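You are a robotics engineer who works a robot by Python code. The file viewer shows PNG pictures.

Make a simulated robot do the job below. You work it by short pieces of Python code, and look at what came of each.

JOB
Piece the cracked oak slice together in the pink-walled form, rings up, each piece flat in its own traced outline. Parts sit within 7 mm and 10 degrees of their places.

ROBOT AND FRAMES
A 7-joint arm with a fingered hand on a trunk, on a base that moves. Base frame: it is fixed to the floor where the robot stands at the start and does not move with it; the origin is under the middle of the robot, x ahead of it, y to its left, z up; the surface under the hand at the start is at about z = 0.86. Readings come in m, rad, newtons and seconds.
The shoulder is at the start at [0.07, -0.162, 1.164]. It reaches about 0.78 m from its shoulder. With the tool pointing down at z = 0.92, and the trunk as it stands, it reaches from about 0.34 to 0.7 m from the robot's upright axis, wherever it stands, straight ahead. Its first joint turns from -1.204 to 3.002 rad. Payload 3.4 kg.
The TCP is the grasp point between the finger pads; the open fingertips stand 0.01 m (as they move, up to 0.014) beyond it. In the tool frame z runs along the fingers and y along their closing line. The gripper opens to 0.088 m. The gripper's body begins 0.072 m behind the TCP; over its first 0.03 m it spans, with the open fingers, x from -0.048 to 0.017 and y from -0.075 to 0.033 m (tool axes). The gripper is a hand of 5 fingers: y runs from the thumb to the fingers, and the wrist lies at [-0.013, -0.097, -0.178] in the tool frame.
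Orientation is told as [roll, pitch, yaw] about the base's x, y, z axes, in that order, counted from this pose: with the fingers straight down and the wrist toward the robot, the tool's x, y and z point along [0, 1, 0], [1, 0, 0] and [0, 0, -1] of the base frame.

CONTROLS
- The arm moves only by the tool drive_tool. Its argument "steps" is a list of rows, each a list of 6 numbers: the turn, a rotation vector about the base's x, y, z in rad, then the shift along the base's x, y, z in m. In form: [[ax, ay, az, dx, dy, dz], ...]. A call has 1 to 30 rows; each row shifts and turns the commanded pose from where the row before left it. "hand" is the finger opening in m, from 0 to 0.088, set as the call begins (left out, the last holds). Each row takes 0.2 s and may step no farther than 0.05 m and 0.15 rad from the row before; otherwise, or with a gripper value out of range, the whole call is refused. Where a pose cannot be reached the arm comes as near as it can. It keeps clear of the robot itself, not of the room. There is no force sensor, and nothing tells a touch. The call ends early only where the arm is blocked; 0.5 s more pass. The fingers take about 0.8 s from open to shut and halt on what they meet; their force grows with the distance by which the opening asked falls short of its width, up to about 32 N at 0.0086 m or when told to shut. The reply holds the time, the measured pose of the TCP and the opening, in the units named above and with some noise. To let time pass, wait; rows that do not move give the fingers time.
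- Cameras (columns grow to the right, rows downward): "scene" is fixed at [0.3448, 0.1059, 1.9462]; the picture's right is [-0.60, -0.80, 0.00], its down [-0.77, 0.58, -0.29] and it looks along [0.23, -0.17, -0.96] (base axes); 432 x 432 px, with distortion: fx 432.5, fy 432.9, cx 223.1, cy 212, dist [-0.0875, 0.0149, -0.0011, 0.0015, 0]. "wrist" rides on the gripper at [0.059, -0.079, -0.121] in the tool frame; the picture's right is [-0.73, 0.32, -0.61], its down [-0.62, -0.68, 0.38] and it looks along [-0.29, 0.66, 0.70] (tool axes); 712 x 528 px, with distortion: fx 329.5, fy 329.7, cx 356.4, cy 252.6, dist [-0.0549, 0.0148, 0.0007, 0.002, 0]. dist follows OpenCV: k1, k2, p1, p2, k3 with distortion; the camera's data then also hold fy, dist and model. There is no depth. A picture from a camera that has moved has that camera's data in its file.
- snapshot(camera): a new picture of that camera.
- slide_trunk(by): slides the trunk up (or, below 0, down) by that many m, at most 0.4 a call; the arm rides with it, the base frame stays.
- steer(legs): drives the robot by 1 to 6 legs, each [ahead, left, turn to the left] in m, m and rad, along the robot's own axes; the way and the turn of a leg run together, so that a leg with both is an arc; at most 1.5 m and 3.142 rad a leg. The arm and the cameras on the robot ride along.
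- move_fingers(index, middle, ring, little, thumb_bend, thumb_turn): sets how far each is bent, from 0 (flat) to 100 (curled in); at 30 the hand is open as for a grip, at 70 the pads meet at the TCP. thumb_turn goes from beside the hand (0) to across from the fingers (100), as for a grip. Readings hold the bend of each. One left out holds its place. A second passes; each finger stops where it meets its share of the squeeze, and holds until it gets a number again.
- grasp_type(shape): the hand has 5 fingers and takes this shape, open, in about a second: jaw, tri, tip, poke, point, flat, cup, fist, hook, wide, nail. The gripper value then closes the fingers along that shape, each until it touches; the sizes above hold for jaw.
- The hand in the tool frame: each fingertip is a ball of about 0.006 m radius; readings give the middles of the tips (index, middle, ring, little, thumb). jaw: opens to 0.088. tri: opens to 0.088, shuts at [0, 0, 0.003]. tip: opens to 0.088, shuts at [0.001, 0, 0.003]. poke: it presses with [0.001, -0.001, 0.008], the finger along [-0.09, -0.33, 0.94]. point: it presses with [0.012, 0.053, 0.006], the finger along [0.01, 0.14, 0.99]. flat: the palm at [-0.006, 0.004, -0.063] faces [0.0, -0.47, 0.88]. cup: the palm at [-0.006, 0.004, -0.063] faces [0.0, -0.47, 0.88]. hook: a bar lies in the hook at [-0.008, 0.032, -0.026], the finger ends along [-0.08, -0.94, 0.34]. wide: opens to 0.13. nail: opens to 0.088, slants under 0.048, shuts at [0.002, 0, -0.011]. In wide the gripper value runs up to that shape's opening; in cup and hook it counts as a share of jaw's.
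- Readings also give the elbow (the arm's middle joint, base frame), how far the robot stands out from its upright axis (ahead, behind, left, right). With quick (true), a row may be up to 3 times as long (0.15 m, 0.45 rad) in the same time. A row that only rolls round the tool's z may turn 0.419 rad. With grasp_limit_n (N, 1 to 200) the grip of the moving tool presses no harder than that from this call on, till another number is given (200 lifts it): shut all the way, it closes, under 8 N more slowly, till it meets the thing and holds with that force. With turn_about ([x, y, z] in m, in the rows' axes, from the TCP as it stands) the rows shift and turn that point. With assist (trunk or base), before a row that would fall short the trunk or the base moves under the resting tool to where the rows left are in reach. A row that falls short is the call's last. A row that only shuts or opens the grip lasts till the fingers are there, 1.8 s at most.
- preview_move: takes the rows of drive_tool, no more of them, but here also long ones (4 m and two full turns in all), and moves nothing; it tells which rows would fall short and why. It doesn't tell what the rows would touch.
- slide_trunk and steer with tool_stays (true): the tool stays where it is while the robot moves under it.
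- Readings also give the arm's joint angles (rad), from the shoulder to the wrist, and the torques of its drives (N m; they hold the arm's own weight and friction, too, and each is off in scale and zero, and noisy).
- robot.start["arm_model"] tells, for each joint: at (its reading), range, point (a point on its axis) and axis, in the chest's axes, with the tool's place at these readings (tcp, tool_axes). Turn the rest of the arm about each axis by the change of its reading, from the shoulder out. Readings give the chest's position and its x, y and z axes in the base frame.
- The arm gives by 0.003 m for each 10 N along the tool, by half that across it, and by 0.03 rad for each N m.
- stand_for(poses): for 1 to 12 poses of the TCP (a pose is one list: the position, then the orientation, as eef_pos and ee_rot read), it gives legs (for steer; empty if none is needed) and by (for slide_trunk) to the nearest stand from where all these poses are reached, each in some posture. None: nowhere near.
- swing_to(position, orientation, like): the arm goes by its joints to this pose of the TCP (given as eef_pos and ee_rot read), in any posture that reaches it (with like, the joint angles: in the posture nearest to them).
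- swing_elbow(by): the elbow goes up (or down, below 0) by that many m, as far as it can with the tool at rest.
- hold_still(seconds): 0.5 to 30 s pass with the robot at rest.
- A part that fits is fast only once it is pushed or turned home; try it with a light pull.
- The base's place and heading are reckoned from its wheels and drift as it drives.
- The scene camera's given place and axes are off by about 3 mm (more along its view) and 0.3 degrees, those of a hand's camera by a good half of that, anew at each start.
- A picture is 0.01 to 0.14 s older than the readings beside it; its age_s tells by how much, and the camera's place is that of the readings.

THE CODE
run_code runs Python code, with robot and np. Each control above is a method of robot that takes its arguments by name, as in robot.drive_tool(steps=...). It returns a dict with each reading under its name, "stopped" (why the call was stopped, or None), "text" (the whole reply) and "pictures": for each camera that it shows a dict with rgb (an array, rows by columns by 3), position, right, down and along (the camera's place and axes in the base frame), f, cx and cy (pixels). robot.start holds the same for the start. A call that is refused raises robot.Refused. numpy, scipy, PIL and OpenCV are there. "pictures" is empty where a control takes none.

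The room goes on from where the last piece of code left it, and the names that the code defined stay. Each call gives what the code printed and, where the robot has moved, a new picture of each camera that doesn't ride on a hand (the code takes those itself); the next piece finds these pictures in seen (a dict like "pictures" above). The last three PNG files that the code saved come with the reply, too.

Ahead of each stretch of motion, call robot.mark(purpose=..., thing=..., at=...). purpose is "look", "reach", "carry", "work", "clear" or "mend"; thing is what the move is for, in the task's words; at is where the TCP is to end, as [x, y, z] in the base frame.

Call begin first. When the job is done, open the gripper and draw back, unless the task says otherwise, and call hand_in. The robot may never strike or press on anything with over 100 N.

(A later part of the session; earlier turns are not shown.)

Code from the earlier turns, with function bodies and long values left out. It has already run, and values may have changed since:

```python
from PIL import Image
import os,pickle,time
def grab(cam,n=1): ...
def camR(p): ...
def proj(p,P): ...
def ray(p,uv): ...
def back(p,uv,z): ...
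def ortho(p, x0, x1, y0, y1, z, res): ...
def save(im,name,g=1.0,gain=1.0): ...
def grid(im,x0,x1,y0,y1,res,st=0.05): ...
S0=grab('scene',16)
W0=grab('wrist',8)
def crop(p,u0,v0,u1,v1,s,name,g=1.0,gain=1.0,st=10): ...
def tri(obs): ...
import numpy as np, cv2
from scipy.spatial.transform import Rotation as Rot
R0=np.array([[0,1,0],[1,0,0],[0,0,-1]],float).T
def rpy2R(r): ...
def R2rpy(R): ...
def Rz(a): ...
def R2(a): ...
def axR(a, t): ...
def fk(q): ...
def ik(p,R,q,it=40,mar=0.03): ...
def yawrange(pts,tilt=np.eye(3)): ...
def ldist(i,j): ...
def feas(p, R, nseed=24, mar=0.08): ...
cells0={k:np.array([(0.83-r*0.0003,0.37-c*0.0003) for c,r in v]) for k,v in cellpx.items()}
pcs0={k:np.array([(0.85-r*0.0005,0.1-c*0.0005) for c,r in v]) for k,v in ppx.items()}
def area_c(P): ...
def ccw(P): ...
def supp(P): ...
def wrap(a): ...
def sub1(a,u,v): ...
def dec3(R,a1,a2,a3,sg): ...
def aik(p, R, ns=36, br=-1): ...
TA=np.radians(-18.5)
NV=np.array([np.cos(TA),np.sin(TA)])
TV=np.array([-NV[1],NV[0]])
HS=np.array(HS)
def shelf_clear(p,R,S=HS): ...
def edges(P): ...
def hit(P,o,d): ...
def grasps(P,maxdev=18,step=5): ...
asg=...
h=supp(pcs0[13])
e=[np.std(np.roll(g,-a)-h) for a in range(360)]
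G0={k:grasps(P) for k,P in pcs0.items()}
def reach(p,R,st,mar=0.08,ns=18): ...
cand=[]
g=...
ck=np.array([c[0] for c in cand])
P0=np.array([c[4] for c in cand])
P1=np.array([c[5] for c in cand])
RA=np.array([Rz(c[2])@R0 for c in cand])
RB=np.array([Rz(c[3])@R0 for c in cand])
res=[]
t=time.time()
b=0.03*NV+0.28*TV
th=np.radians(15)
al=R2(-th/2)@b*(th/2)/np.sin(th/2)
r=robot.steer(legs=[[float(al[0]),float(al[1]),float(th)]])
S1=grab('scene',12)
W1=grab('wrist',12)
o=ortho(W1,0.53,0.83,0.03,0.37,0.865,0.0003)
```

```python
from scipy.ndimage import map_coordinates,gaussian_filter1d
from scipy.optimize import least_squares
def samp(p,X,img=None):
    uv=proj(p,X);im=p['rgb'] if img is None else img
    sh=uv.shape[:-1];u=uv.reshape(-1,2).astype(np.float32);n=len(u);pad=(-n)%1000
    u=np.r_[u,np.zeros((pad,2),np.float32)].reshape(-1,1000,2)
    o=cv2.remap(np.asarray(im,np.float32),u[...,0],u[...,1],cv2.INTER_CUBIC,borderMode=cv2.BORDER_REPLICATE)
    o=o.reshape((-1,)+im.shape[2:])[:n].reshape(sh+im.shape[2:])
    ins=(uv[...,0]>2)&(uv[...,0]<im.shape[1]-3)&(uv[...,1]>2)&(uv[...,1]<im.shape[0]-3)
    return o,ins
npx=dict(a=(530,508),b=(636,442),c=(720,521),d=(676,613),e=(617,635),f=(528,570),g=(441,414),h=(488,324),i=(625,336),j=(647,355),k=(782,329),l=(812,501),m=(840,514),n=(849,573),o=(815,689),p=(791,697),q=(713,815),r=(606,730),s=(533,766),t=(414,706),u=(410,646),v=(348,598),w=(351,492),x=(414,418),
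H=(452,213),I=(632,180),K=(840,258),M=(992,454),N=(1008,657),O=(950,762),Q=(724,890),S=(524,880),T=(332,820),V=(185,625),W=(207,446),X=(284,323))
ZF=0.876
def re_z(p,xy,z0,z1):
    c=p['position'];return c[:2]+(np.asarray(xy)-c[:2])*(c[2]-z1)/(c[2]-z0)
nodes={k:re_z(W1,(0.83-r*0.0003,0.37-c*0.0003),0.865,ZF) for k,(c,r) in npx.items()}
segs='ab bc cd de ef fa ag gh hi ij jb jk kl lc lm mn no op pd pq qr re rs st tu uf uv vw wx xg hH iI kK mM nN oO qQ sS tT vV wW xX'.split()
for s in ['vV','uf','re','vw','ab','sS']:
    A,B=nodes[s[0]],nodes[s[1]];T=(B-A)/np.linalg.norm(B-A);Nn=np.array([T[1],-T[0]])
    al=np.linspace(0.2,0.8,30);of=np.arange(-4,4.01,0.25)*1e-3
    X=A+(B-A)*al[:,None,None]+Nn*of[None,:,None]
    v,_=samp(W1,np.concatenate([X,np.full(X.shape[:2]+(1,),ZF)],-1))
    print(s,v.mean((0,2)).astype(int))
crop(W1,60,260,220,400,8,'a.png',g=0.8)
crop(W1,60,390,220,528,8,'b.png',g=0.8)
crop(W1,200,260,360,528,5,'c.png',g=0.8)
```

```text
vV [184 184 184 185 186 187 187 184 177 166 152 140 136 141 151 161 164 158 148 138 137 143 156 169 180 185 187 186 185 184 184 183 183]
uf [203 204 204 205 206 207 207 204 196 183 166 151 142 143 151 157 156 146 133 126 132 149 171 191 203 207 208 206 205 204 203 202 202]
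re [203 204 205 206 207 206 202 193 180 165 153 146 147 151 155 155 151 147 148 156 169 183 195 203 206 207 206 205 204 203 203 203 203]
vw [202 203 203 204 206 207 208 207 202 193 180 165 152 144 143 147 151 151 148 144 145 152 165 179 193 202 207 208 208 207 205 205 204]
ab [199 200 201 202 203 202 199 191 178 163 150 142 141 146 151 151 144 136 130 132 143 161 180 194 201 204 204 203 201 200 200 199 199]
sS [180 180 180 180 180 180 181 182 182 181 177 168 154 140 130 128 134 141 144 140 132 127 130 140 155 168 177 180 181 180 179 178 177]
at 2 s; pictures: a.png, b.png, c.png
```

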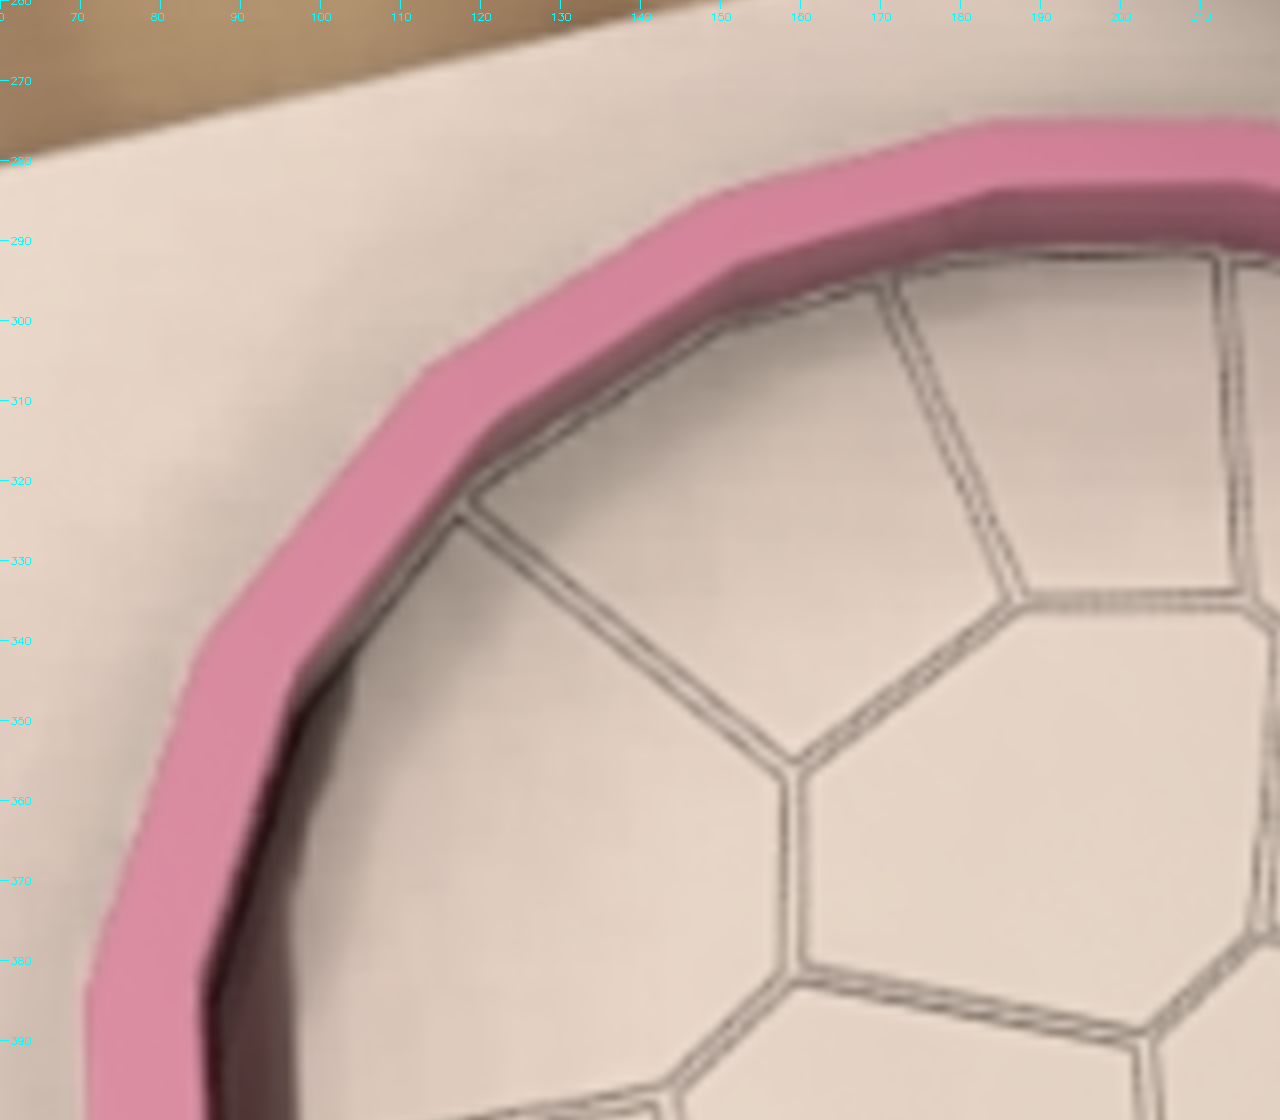

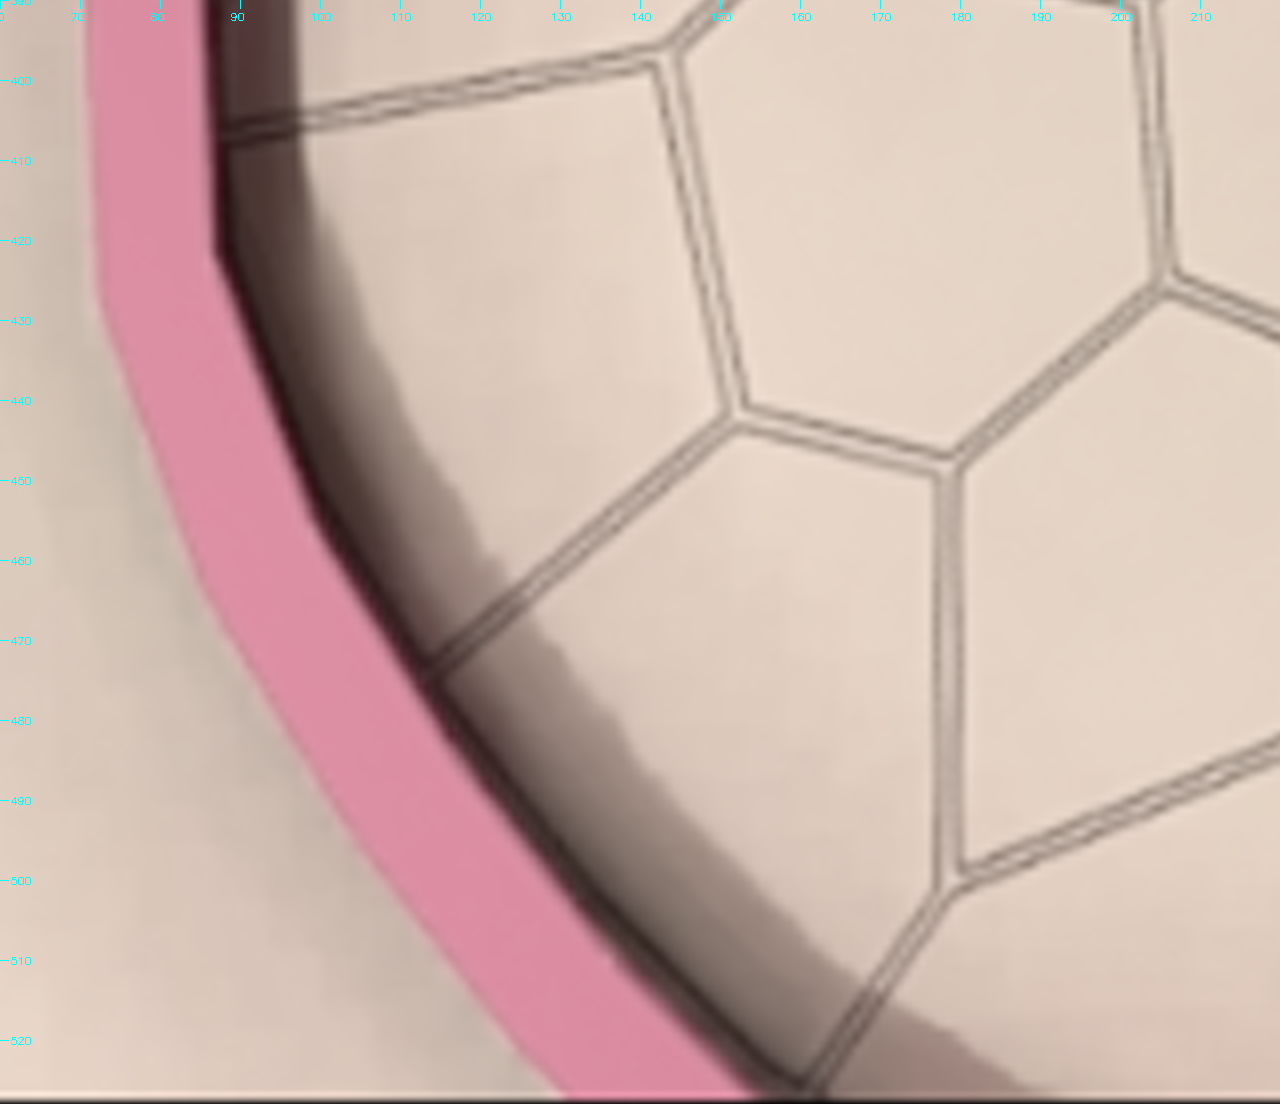

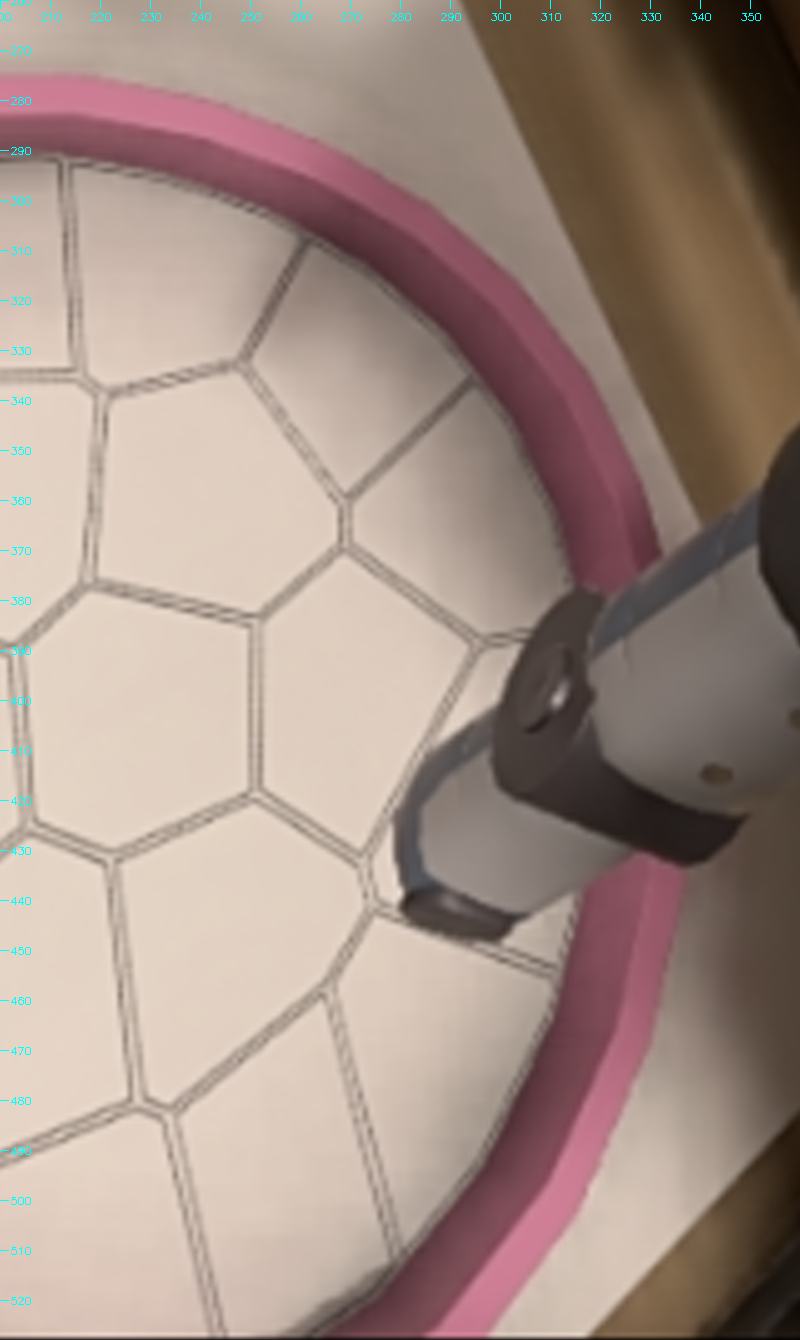

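```python
def P3(X,z): 
    X=np.asarray(X,float);return np.concatenate([X,np.full(X.shape[:-1]+(1,),z)],-1)
def dline_meas(p,A,B,z,rng_=2.0e-3,step=0.003,a0=0.0025):
    # centre offsets of the double line along A-B; returns list of (point, score)
    L=np.linalg.norm(B-A);T=(B-A)/L;Nn=np.array([T[1],-T[0]]);out=[]
    if L<2*a0+0.001: return out
    n=max(1,int((L-2*a0)/step));cs=a0+(np.arange(n)+.5)*(L-2*a0)/n
    of=np.arange(-60,61)*1e-4;g=p['rgb'].mean(2)
    al=cs[:,None]+np.linspace(-.5,.5,7)*(L-2*a0)/n
    X=A+T*al[...,None,None]+Nn*of[:,None]
    v,ins=samp(p,P3(X,z),p['rgb']);v=v.mean(1)
    k=np.exp(-.5*((of[30:91]-0.0009)/0.00055)**2)+np.exp(-.5*((of[30:91]+0.0009)/0.00055)**2);k-=k.mean();k/=np.linalg.norm(k)
    for i in range(n):
        if not ins[i].all(): continue
        y=np.log(v[i].mean(1)+5);sw=np.lib.stride_tricks.sliding_window_view(y,61)
        c=-(sw@k);nc=c/(np.linalg.norm(sw-sw.mean(1,keepdims=True),axis=1)+1e-6)
        m=np.abs(of[30:91])<=rng_;j=int(np.argmax(np.where(m,c,-9)))
        col=v[i,j:j+61].mean(0)
        if 0<j<60 and nc[j]>0.8 and c[j]>0.35 and col[2]>0.68*col[0]:
            dj=0.5*(c[j-1]-c[j+1])/(c[j-1]-2*c[j]+c[j+1])
            out.append(A+T*cs[i]+Nn*(of[30+j]+dj*1e-4))
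    return out
names=list(nodes)
def fit_nodes(views,nodes,z):
    for it in range(2):
        M=[(s,x) for p in views for s in segs for x in dline_meas(p,nodes[s[0]],nodes[s[1]],z)]
        ia=np.array([names.index(s[0]) for s,x in M]);ib=np.array([names.index(s[1]) for s,x in M]);X=np.array([x for s,x in M])
        N0=np.array([nodes[k] for k in names])
        def f(v):
            N=v.reshape(-1,2);T=N[ib]-N[ia];T/=np.linalg.norm(T,axis=1)[:,None]
            return np.r_[np.cross(T,X-N[ia])*1e3,(N-N0).ravel()*30]
        r=least_squares(f,N0.ravel(),loss='soft_l1',f_scale=0.15)
        nodes=dict(zip(names,r.x.reshape(-1,2)))
    print(len(M),'rms mm',np.std(r.fun[:len(M)]))
    return nodes
nodes=fit_nodes([W1],nodes,ZF)
# wall height: radial profiles
cen=np.mean([nodes[k] for k in 'abcdef'],0);print(cen)
for z,nm in((0.902,'a.png'),):
    o=ortho(W1,0.53,0.83,0.03,0.37,z,0.0003);save(grid(o,0.53,0.83,0.03,0.37,0.0003,0.02),nm)
o=ortho(S0,0.53-0.003,0.83-0.003,0.03+0.005,0.37+0.005,0.902,0.0003);save(o,'b.png')
for ang in (-60,-30,0,20):
    d=np.array([np.cos(np.radians(ang)),np.sin(np.radians(ang))]);rr=np.arange(0.09,0.16,0.001)
    v,_=samp(W1,P3(cen+rr[:,None]*d,ZF));print(ang,v[:,1].astype(int))
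```

```text
333 rms mm 0.06121974037940399
[0.6629 0.1873]
-60 [106 107 107 109 109 105  97  91  89  89  83  74  68  54  41  40  42  36  26  23  20  20  22  20  19  18  18  18  18  18  17  17  18  18  18  17  17  17  17  16  16  16  17  17  17  17  18  18  18
  18  18  18  19  18  17  20  29  42  53  56  56  54  53  53  52  51  51  50  50  50]
-30 [127 123 119 117 113 110 108 104 102 101  98  96  95  93  95  90  79  59  42  36  37  38  39  40  42  44  45  46  48  48  49  49  49  50  50  49  43  37  35  35  35  35  36  37  56  84  94  95  95
  95  97 100 102 103 104 105 109 100  81  65  57  57  57  56  55  54  51  50  52  57]
0 [131 128 125 121 119 117 115 113 111 110 107 105 102 102 102  99  84  75  63  40  32  34  35  36  38  40  42  42  44  45  46  47  47  49  56  62  62  60  59  60  60  59  59  72 100 112 112 110 110
 111 111 111 113 113 114 114 114 114 115 116 119 120 102  77  59  57  59  59  59  58]
20 [132 129 126 123 120 119 116 113 111 109 107 104 101  99  96  93  93  82  67  63  44  30  30  31  34  36  38  39  41  42  43  42  45  60  69  66  65  66  66  66  66  70  85 104 108 108 109 111 112
 113 114 115 115 116 116 116 116 116 116 116 116 116 117 118 118 118 119 119 119 119]
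at 2 s; pictures: a.png, b.png
```

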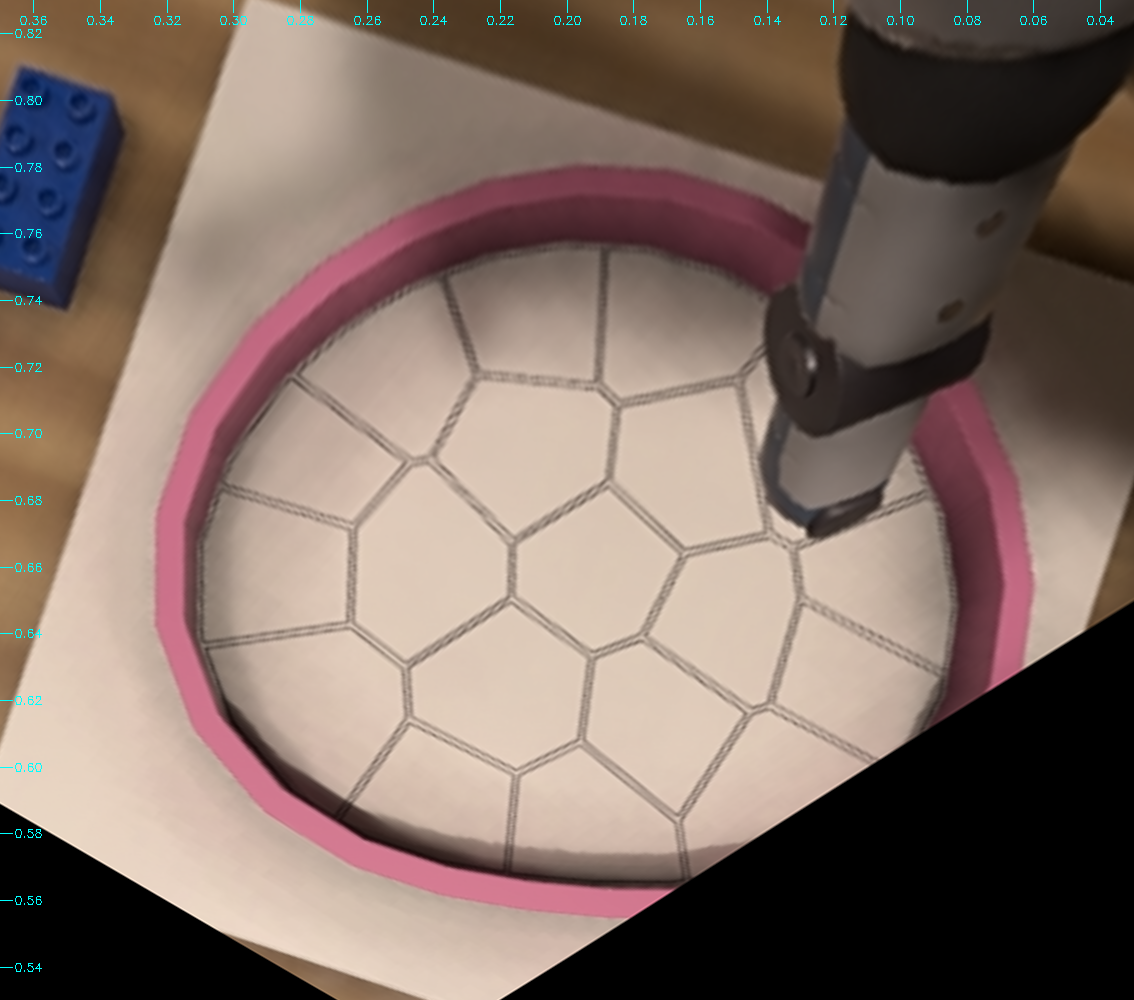

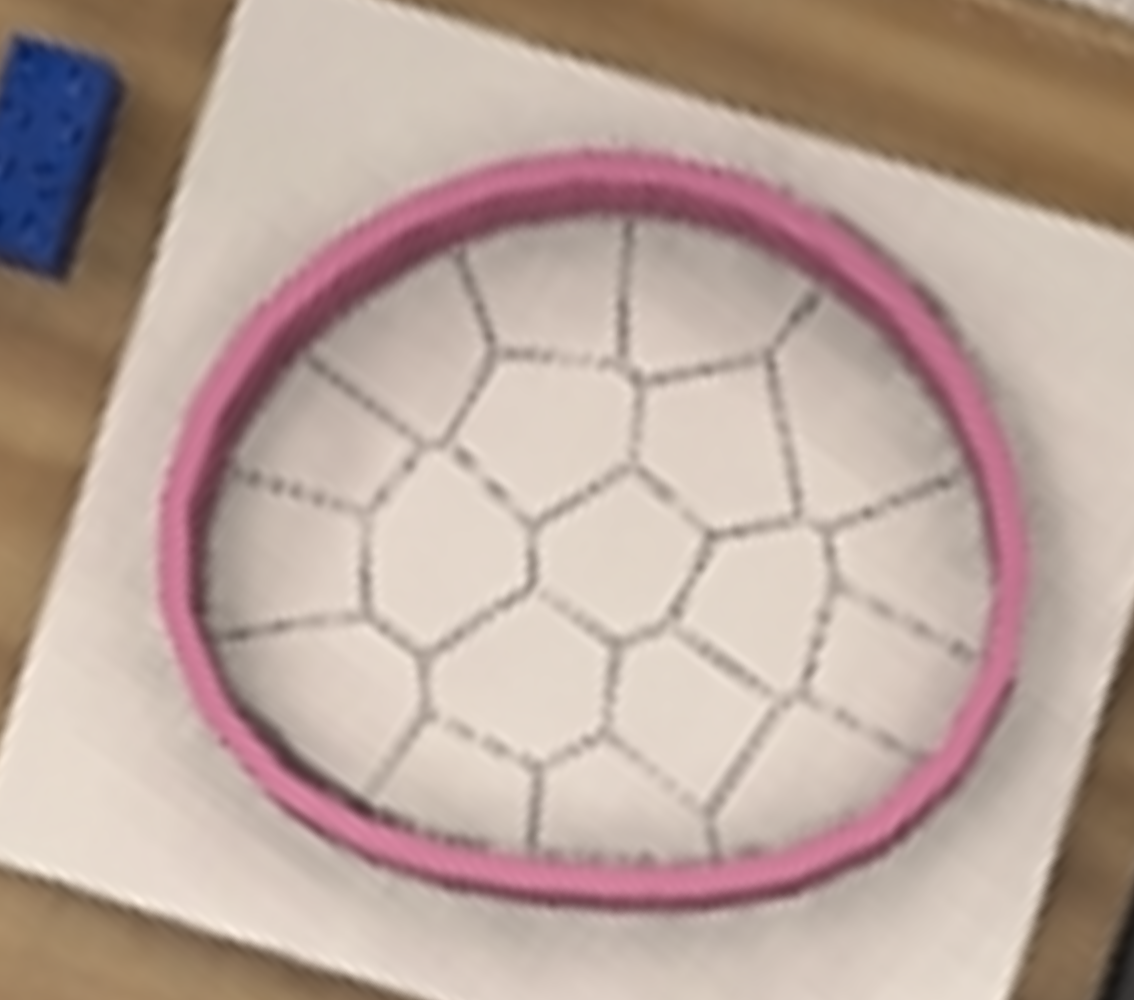

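```python
LOG=[]
def state(r):
    global ST
    ST=r;return r
def pose(r=None):
    r=ST if r is None else r
    return np.array(r['eef_pos']),rpy2R(r['ee_rot'])
W1['r']={k:v for k,v in r.items() if k not in('pictures','text')};W0['r']={k:v for k,v in robot.start.items() if k not in('pictures','text')}
def look(n=6,tag=''):
    p=grab('wrist',n);p['r']={k:v for k,v in ST.items() if k not in('pictures','text')};p['tag']=tag;p['rgb']=p['rgb'].astype(np.float32);LOG.append(p);return p
robot.mark(purpose='reach',thing='oak pieces on the tray',at=[0.666,0.223,1.247])
r=state(robot.slide_trunk(by=0.13));print(r['text'])
W2=look(12,'high')
save(cv2.resize(W2['rgb'],None,fx=2,fy=2,interpolation=cv2.INTER_CUBIC),'w.png',g=0.8)
o=ortho(W2,0.53,0.83,0.03,0.37,0.902,0.0003)
save(grid(o,0.53,0.83,0.03,0.37,0.0003,0.02),'o.png')
for p in(W0,W1,W2):
    x,R=pose(p['r']);print(R.T@(p['position']-x),(camR(p)@R).ravel())
```

```text
time: 4.6
eef_pos: [0.6675, 0.2227, 1.2463]
ee_rot: [0.004, 0.002, 0.257]
finger_gap: 0.0876
shape: jaw
bend: [30.0, 30.0, 30.0, 30.0, 30.0, 97.0]
fingertips: [[0.0054, 0.0491, 0.0013], [-0.0087, 0.0495, 0.0026], [-0.0234, 0.05, 0.0004], [-0.036, 0.048, -0.0161], [0.0004, -0.0502, 0.0008]]
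joint angles: [1.937, 0.904, -1.583, 1.911, -1.812, 1.412, -2.114]
joint torques: [11.02, -2.67, 5.61, -2.06, -0.37, -0.06, 0.07]
elbow: [0.4793, -0.0494, 1.3707]
trunk travel left (down, up): [-0.78, 0.16]
robot x, y, heading: [0.1211, 0.2558, 0.254]
stands out: [0.585, 0.261, 0.261, 0.453]
chest position: [0.122, 0.2546, 1.2943]
chest axes: [[0.9674, 0.2532, -0.0008], [-0.2532, 0.9674, 0.0019], [0.0013, -0.0016, 1.0]]
[ 0.0612 -0.0786 -0.1213] [-0.7248  0.321  -0.6096 -0.6241 -0.6806  0.3836 -0.2918  0.6585  0.6937]
[ 0.0595 -0.0783 -0.121 ] [-0.7239  0.3237 -0.6093 -0.6248 -0.6822  0.3799 -0.2927  0.6557  0.696 ]
[ 0.0591 -0.0787 -0.1217] [-0.7256  0.3214 -0.6084 -0.6227 -0.683   0.3818 -0.2928  0.6559  0.6958]
at 5 s; pictures: scene, w.png, o.png
```

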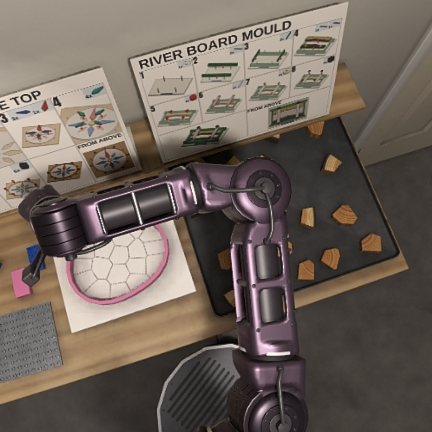

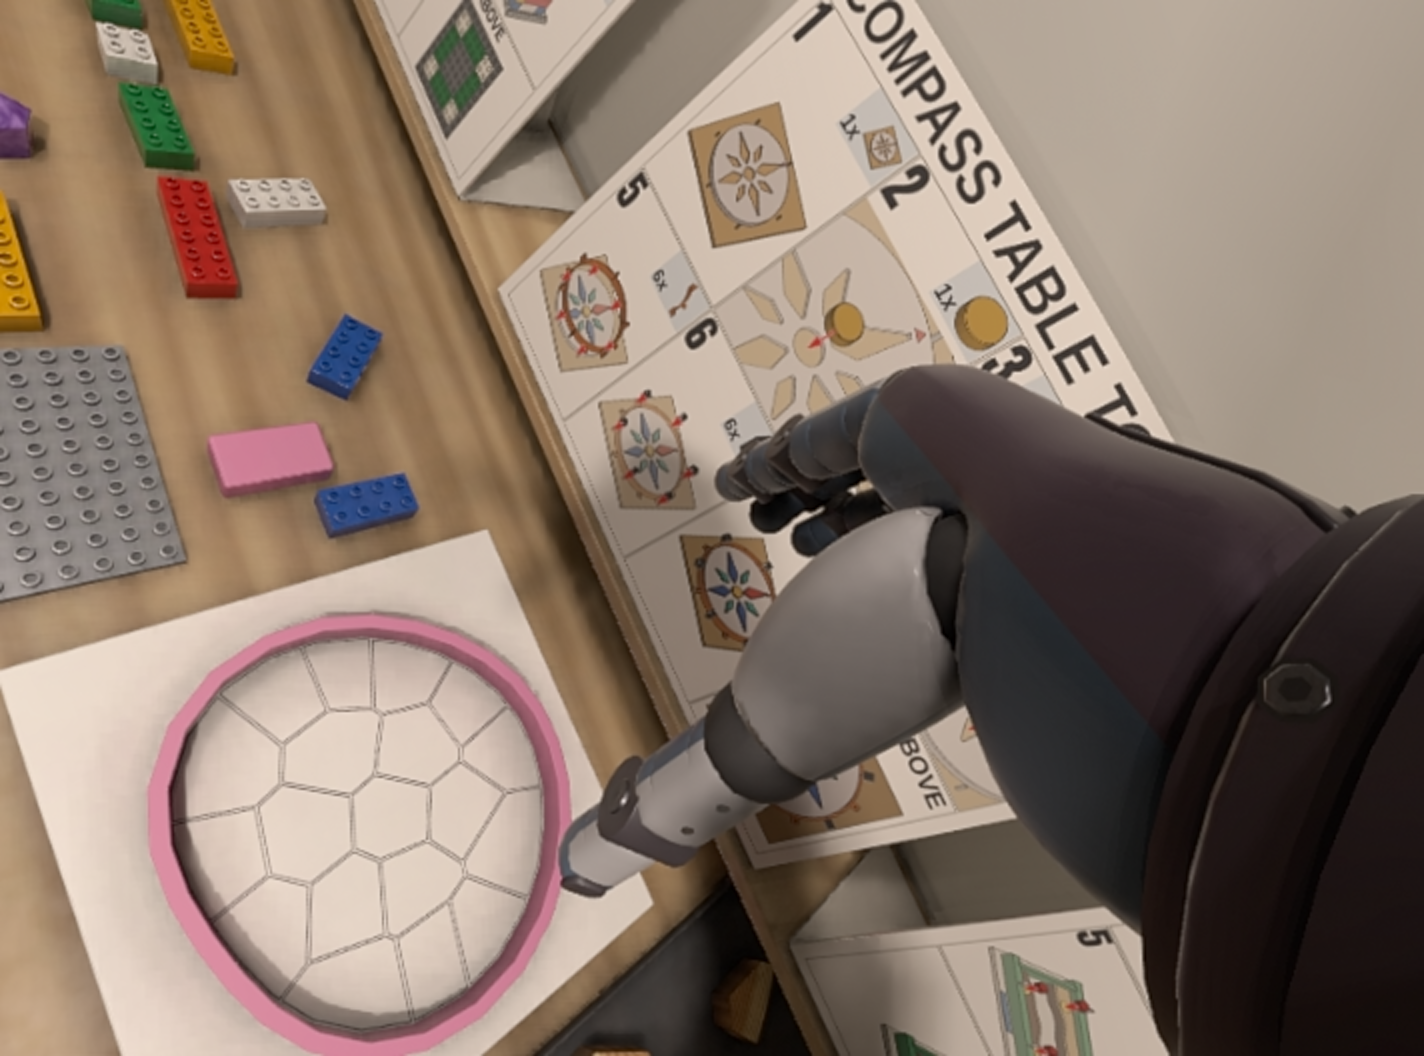

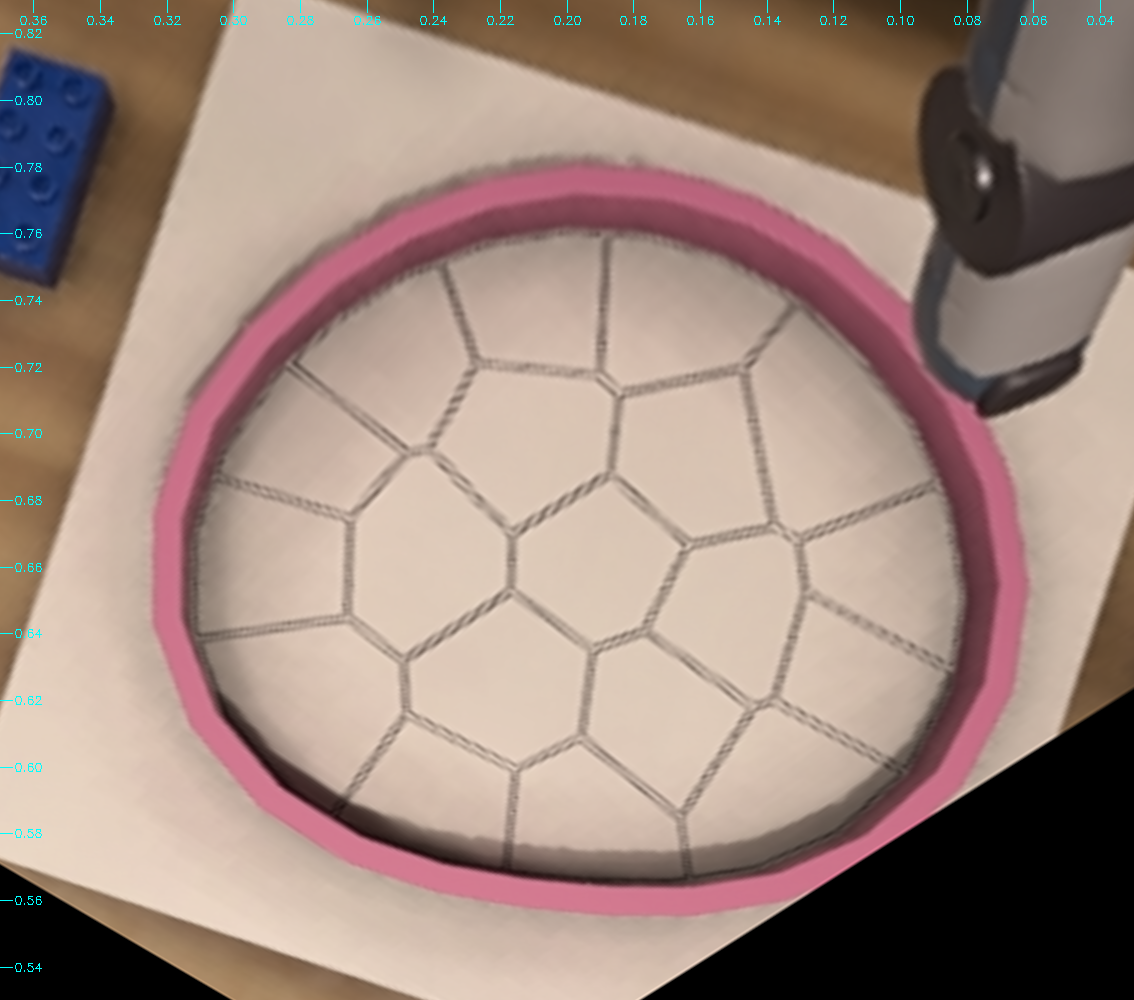

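```python
print(W1['position'],W2['position'],Rot.from_matrix(camR(W2).T@camR(W1)).as_rotvec())
def form_align(p,nodes,z,it=3,verbose=False):
    # similarity that carries model -> where it appears (at height z) in picture p
    c=np.mean([nodes[k] for k in 'abcdef'],0);v=np.zeros(4)
    def T(X,v): return c+(np.asarray(X)-c)@R2(v[2]).T*(1+v[3])+v[:2]
    for i in range(it):
        M=[(s,x) for s in segs for x in dline_meas(p,T(nodes[s[0]],v),T(nodes[s[1]],v),z,rng_=3e-3 if i==0 else 1.2e-3)]
        A=np.array([nodes[s[0]] for s,x in M]);B=np.array([nodes[s[1]] for s,x in M]);X=np.array([x for s,x in M])
        def f(v):
            a,b=T(A,v),T(B,v);t=b-a;t/=np.linalg.norm(t,axis=1)[:,None];return np.cross(t,X-a)*1e3
        r=least_squares(f,v,loss='cauchy',f_scale=0.2,x_scale=[1e-3,1e-3,1e-2,1e-2]);v=r.x
    return v,len(M),np.median(np.abs(r.fun))
v,n,e=form_align(W2,nodes,ZF);print(v,n,e)
# scale: (H2-ZF)/(H2-z) / ((H1-ZF)/(H1-z)) = 1+v3
H1,H2=W1['position'][2],W2['position'][2]
from scipy.optimize import brentq
zf=brentq(lambda z:((H2-ZF)/(H2-z))/((H1-ZF)/(H1-z))-1-v[3],0.8,0.95);print('floor',zf)
# rim edges by radial scan in W2
def rim_scan(p,z,cen,angs):
    rr=np.arange(0.08,0.15,0.0001);D=np.c_[np.cos(angs),np.sin(angs)]
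    v,ins=samp(p,P3(cen+rr[None,:,None]*D[:,None],z));return rr,v,ins
angs=np.radians(np.arange(0,360,0.25))
rr,v,ins=rim_scan(W2,0.902,cen,angs)
save(v.transpose(1,0,2)[::-1],'a.png',g=0.8)
rr,v,ins=rim_scan(W1,0.902,cen,angs)
save(v.transpose(1,0,2)[::-1],'b.png',g=0.8)
```

```text
[0.5759 0.2604 1.2389] [0.5767 0.2594 1.3684] [ 0.002  -0.0007 -0.0021]
[ 0.0006  0.0011 -0.0018 -0.0023] 341 0.05304606474549256
floor 0.8791139733564057
at 5 s; pictures: a.png, b.png
```

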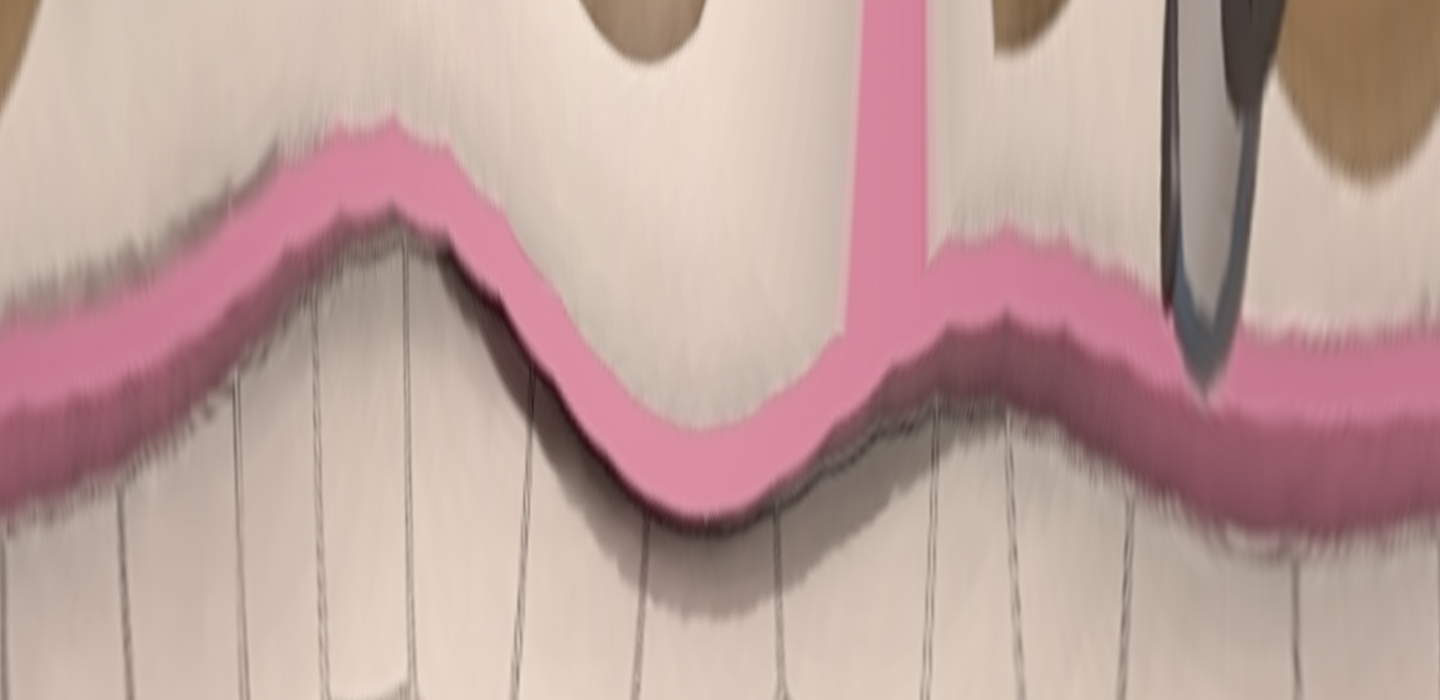

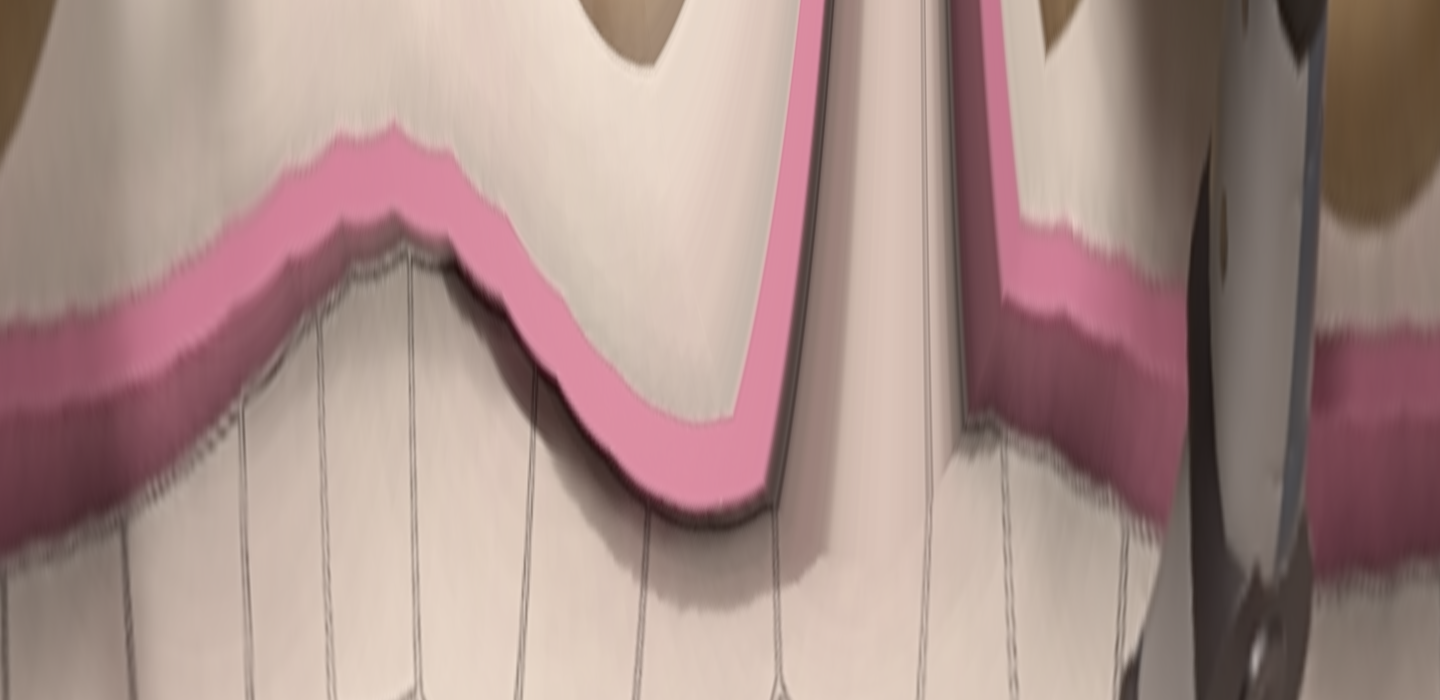

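```python
Zn=0.878
nodes={k:re_z(W1,v,ZF,Zn) for k,v in nodes.items()};ZF=Zn
nodes=fit_nodes([W1],nodes,ZF)
def shifted(p,v,c,z):
    # correct camera p so that the model (not the seen) is right: inverse similarity applied to the camera
    q=dict(p);Rr=Rz(-v[2]);o=np.r_[c,z]
    q['position']=o+Rr@(p['position']-o-np.r_[v[:2],0])/(1+v[3])
    for k in('right','down','along'):q[k]=Rr@p[k]
    return q
cen=np.mean([nodes[k] for k in 'abcdef'],0)
v,n,e=form_align(W2,nodes,ZF);print(v,n,e);W2c=shifted(W2,v,cen,ZF);print(form_align(W2c,nodes,ZF))
nodes=fit_nodes([W1,W2c],nodes,ZF)
HW=0.026
def rim_pts(p,z,angs):
    rr,v,ins=rim_scan(p,z,cen,angs);g=gaussian_filter1d(np.log(v[...,0]+5),5,axis=1,order=1)
    pink=(v[...,0]>1.45*v[...,1])&(v[...,2]>1.1*v[...,1]);out=[]
    for i,a in enumerate(angs):
        j=np.where(pink[i]&ins[i])[0]
        if len(j)<60: continue
        jo=j[-1]
        if jo<110 or not ins[i,min(jo+10,len(rr)-1)]: continue
        gl=gaussian_filter1d(v[i,:,0],5,order=1)
        k=jo-100+int(np.argmax(gl[jo-100:jo-60]))
        if gl[k]>0.5: out.append((a,rr[k],rr[jo]))
    return np.array(out)
ra=rim_pts(W1,ZF+HW,angs);rb=rim_pts(W2c,ZF+HW,angs)
for a in range(0,360,20):
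    f=lambda r:np.median(r[np.abs(r[:,0]-np.radians(a))<0.02,1:],axis=0)*1e3 if (np.abs(r[:,0]-np.radians(a))<0.02).any() else None
    print(a,f(ra),f(rb))
```

```text
329 rms mm 0.05966196914940308
[ 0.0007  0.001  -0.0018 -0.0008] 340 0.05103807951649429
(array([-0.,  0.,  0.,  0.]), 339, np.float64(0.0513001875196914))
666 rms mm 0.07799506659836242
0 [107.8 115.6] [107.6 115.9]
20 [109.3 117. ] [109.2 117.4]
40 [112.1 120.4] [112.3 120.6]
60 [118.9 126.8] [118.6 127.2]
80 [125.  133.1] [124.9 133.1]
100 [127.6 135.7] [127.5 135.4]
120 [120.8 129.3] [120.7 129. ]
140 [110.7 119.3] [110.7 119.2]
160 [100.8 109.2] [100.9 109.1]
180 [ 98.7 107.2] [ 98.7 106.9]
200 None [103.8 112. ]
220 None None
240 None [118.1 126.1]
260 [117.9 126. ] [117.7 125.7]
280 [115. 123.] [114.7 122.7]
300 None [100.85 110.1 ]
320 None [107.6 115.6]
340 [106.8 115.2] [107.  115.1]
at 5 s; pictures: none, as the robot has not moved
```

```python
def rim_pts2(p,z,angs):
    rr,v,ins=rim_scan(p,z,cen,angs);out=[]
    ref=np.interp(angs,np.radians([0,20,40,60,80,100,120,140,160,180,200,220,240,260,280,300,320,340,360]),np.array([107.7,109.2,112.2,118.8,125,127.5,120.7,110.7,100.8,98.7,103.8,112,118.1,117.8,114.8,111,107.6,107,107.7])*1e-3)
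    for i,a in enumerate(angs):
        gl=gaussian_filter1d(v[i,:,0],5,order=1);m=(np.abs(rr-ref[i])<0.003)&ins[i]
        k=int(np.argmax(np.where(m,gl,-9)))
        c=v[i,k+15]
        if gl[k]>0.6 and ins[i,k+15] and c[0]>1.4*c[1] and c[2]>1.1*c[1]: out.append(cen+rr[k]*np.array([np.cos(a),np.sin(a)]))
    return np.array(out)
RP=np.r_[rim_pts2(W1,ZF+HW,angs),rim_pts2(W2c,ZF+HW,angs)]
def polyd(V,X):
    P,T,Nn,L=edges(V);return ((X[:,None]-P)*Nn).sum(-1).max(1)
best=[]
for a0 in np.arange(0,15,2.5):
  for c0 in ((0,0),(0.005,0.005),(0.005,0.012)):
    def V(v): a=v[2]+np.radians(15)*np.arange(24);return cen+v[:2]+v[3:,None]*np.c_[np.cos(a),np.sin(a)]
    c=cen+c0;aa=np.arctan2(*(RP-c).T[::-1])%(2*np.pi);o=np.argsort(aa)
    r0=np.interp(np.radians(a0+15*np.arange(24)),aa[o],np.linalg.norm(RP-c,axis=1)[o])
    r=least_squares(lambda v:polyd(V(v),RP)*1e3,np.r_[c0,np.radians(a0),r0],loss='soft_l1',f_scale=0.1,x_scale=1e-3)
    best.append((r.cost,r.x))
best.sort(key=lambda b:b[0]);print([round(b[0],2) for b in best]);v=best[0][1];print(v);RIM=V(v);print(np.std(polyd(RIM,RP)))
cellnodes={'C':'abcdef','I1':'aghijb','I2':'bjklc','I3':'clmnopd','I4':'dpqre','I5':'erstuf','I6':'fuvwxga',
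'O1':'HhiI','O2':'IijkK','O3':'KklmM','O4':'MmnN','O5':'NnoO','O6':'OopqQ','O7':'QqrsS','O8':'SstT','O9':'TtuvV','O10':'VvwW','O11':'WwxX','O12':'XxghH'}
def clip(P,a,n,d):
    s=(P-a)@n-d;out=[]
    for i in range(len(P)):
        j=(i+1)%len(P)
        if s[i]<=0: out.append(P[i])
        if s[i]*s[j]<0: out.append(P[i]+(P[j]-P[i])*s[i]/(s[i]-s[j]))
    return np.array(out)
def mkcells(g=0.001,gw=0.0015):
    out={};BARK={}
    for k,s in cellnodes.items():
        P=np.array([[0,-1],[2,-1],[2,1],[0,1.]]);pts=np.array([nodes[c] for c in s]);c=pts.mean(0)
        pr=list(zip(pts[:-1],pts[1:]))+([] if k[0]=='O' else [(pts[-1],pts[0])])
        for a,b in pr:
            t=(b-a)/np.linalg.norm(b-a);n=np.array([t[1],-t[0]]);n=n if (a-c)@n>0 else -n
            P=clip(P,a,n,-g)
        if k[0]=='O':
            Pp,T,Nn,L=edges(RIM)
            for a,n in zip(Pp,Nn): P=clip(P,a,n,-gw)
        P=ccw(P);P=P[np.linalg.norm(P-np.roll(P,1,0),axis=1)>1e-5];out[k]=P
    return out
CELL=mkcells()
def draw(im,p,X,s=1,col=(0,255,0),closed=True,off=(0,0)):
    X=np.asarray(X);Y=np.r_[X,X[:1]] if closed else X
    Y=np.concatenate([np.linspace(a,b,6) for a,b in zip(Y[:-1],Y[1:])])
    uv=(proj(p,Y)-off)*s
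    if np.abs(uv).max()<2e4: cv2.polylines(im,[np.round(uv*16).astype(np.int32)],False,col,1,cv2.LINE_AA,4)
im=crop(W2c,60,290,300,528,5,None,g=0.8,st=50)
for k,P in CELL.items(): draw(im,W2c,P3(P,ZF),5,off=(60,290))
draw(im,W2c,P3(RIM,ZF+HW),5,(0,0,255),off=(60,290))
Image.fromarray(im).save('a.png')
```

```text
[np.float64(30.63), np.float64(30.63), np.float64(30.63), np.float64(30.63), np.float64(30.67), np.float64(30.67), np.float64(30.67), np.float64(30.67), np.float64(30.67), np.float64(30.67), np.float64(35.09), np.float64(35.09), np.float64(39.43), np.float64(39.43), np.float64(39.43), np.float64(39.43), np.float64(39.43), np.float64(39.43)]
[0.0033 0.0143 0.1938 0.1026 0.1013 0.1019 0.1048 0.1088 0.1126 0.1147 0.1137 0.1101 0.1054 0.1014 0.1005 0.1044 0.1133 0.1236 0.1316 0.1347 0.1327 0.1272 0.1218 0.1163 0.1121 0.1084 0.1052]
0.0002817575262882276
at 5 s; pictures: a.png
```

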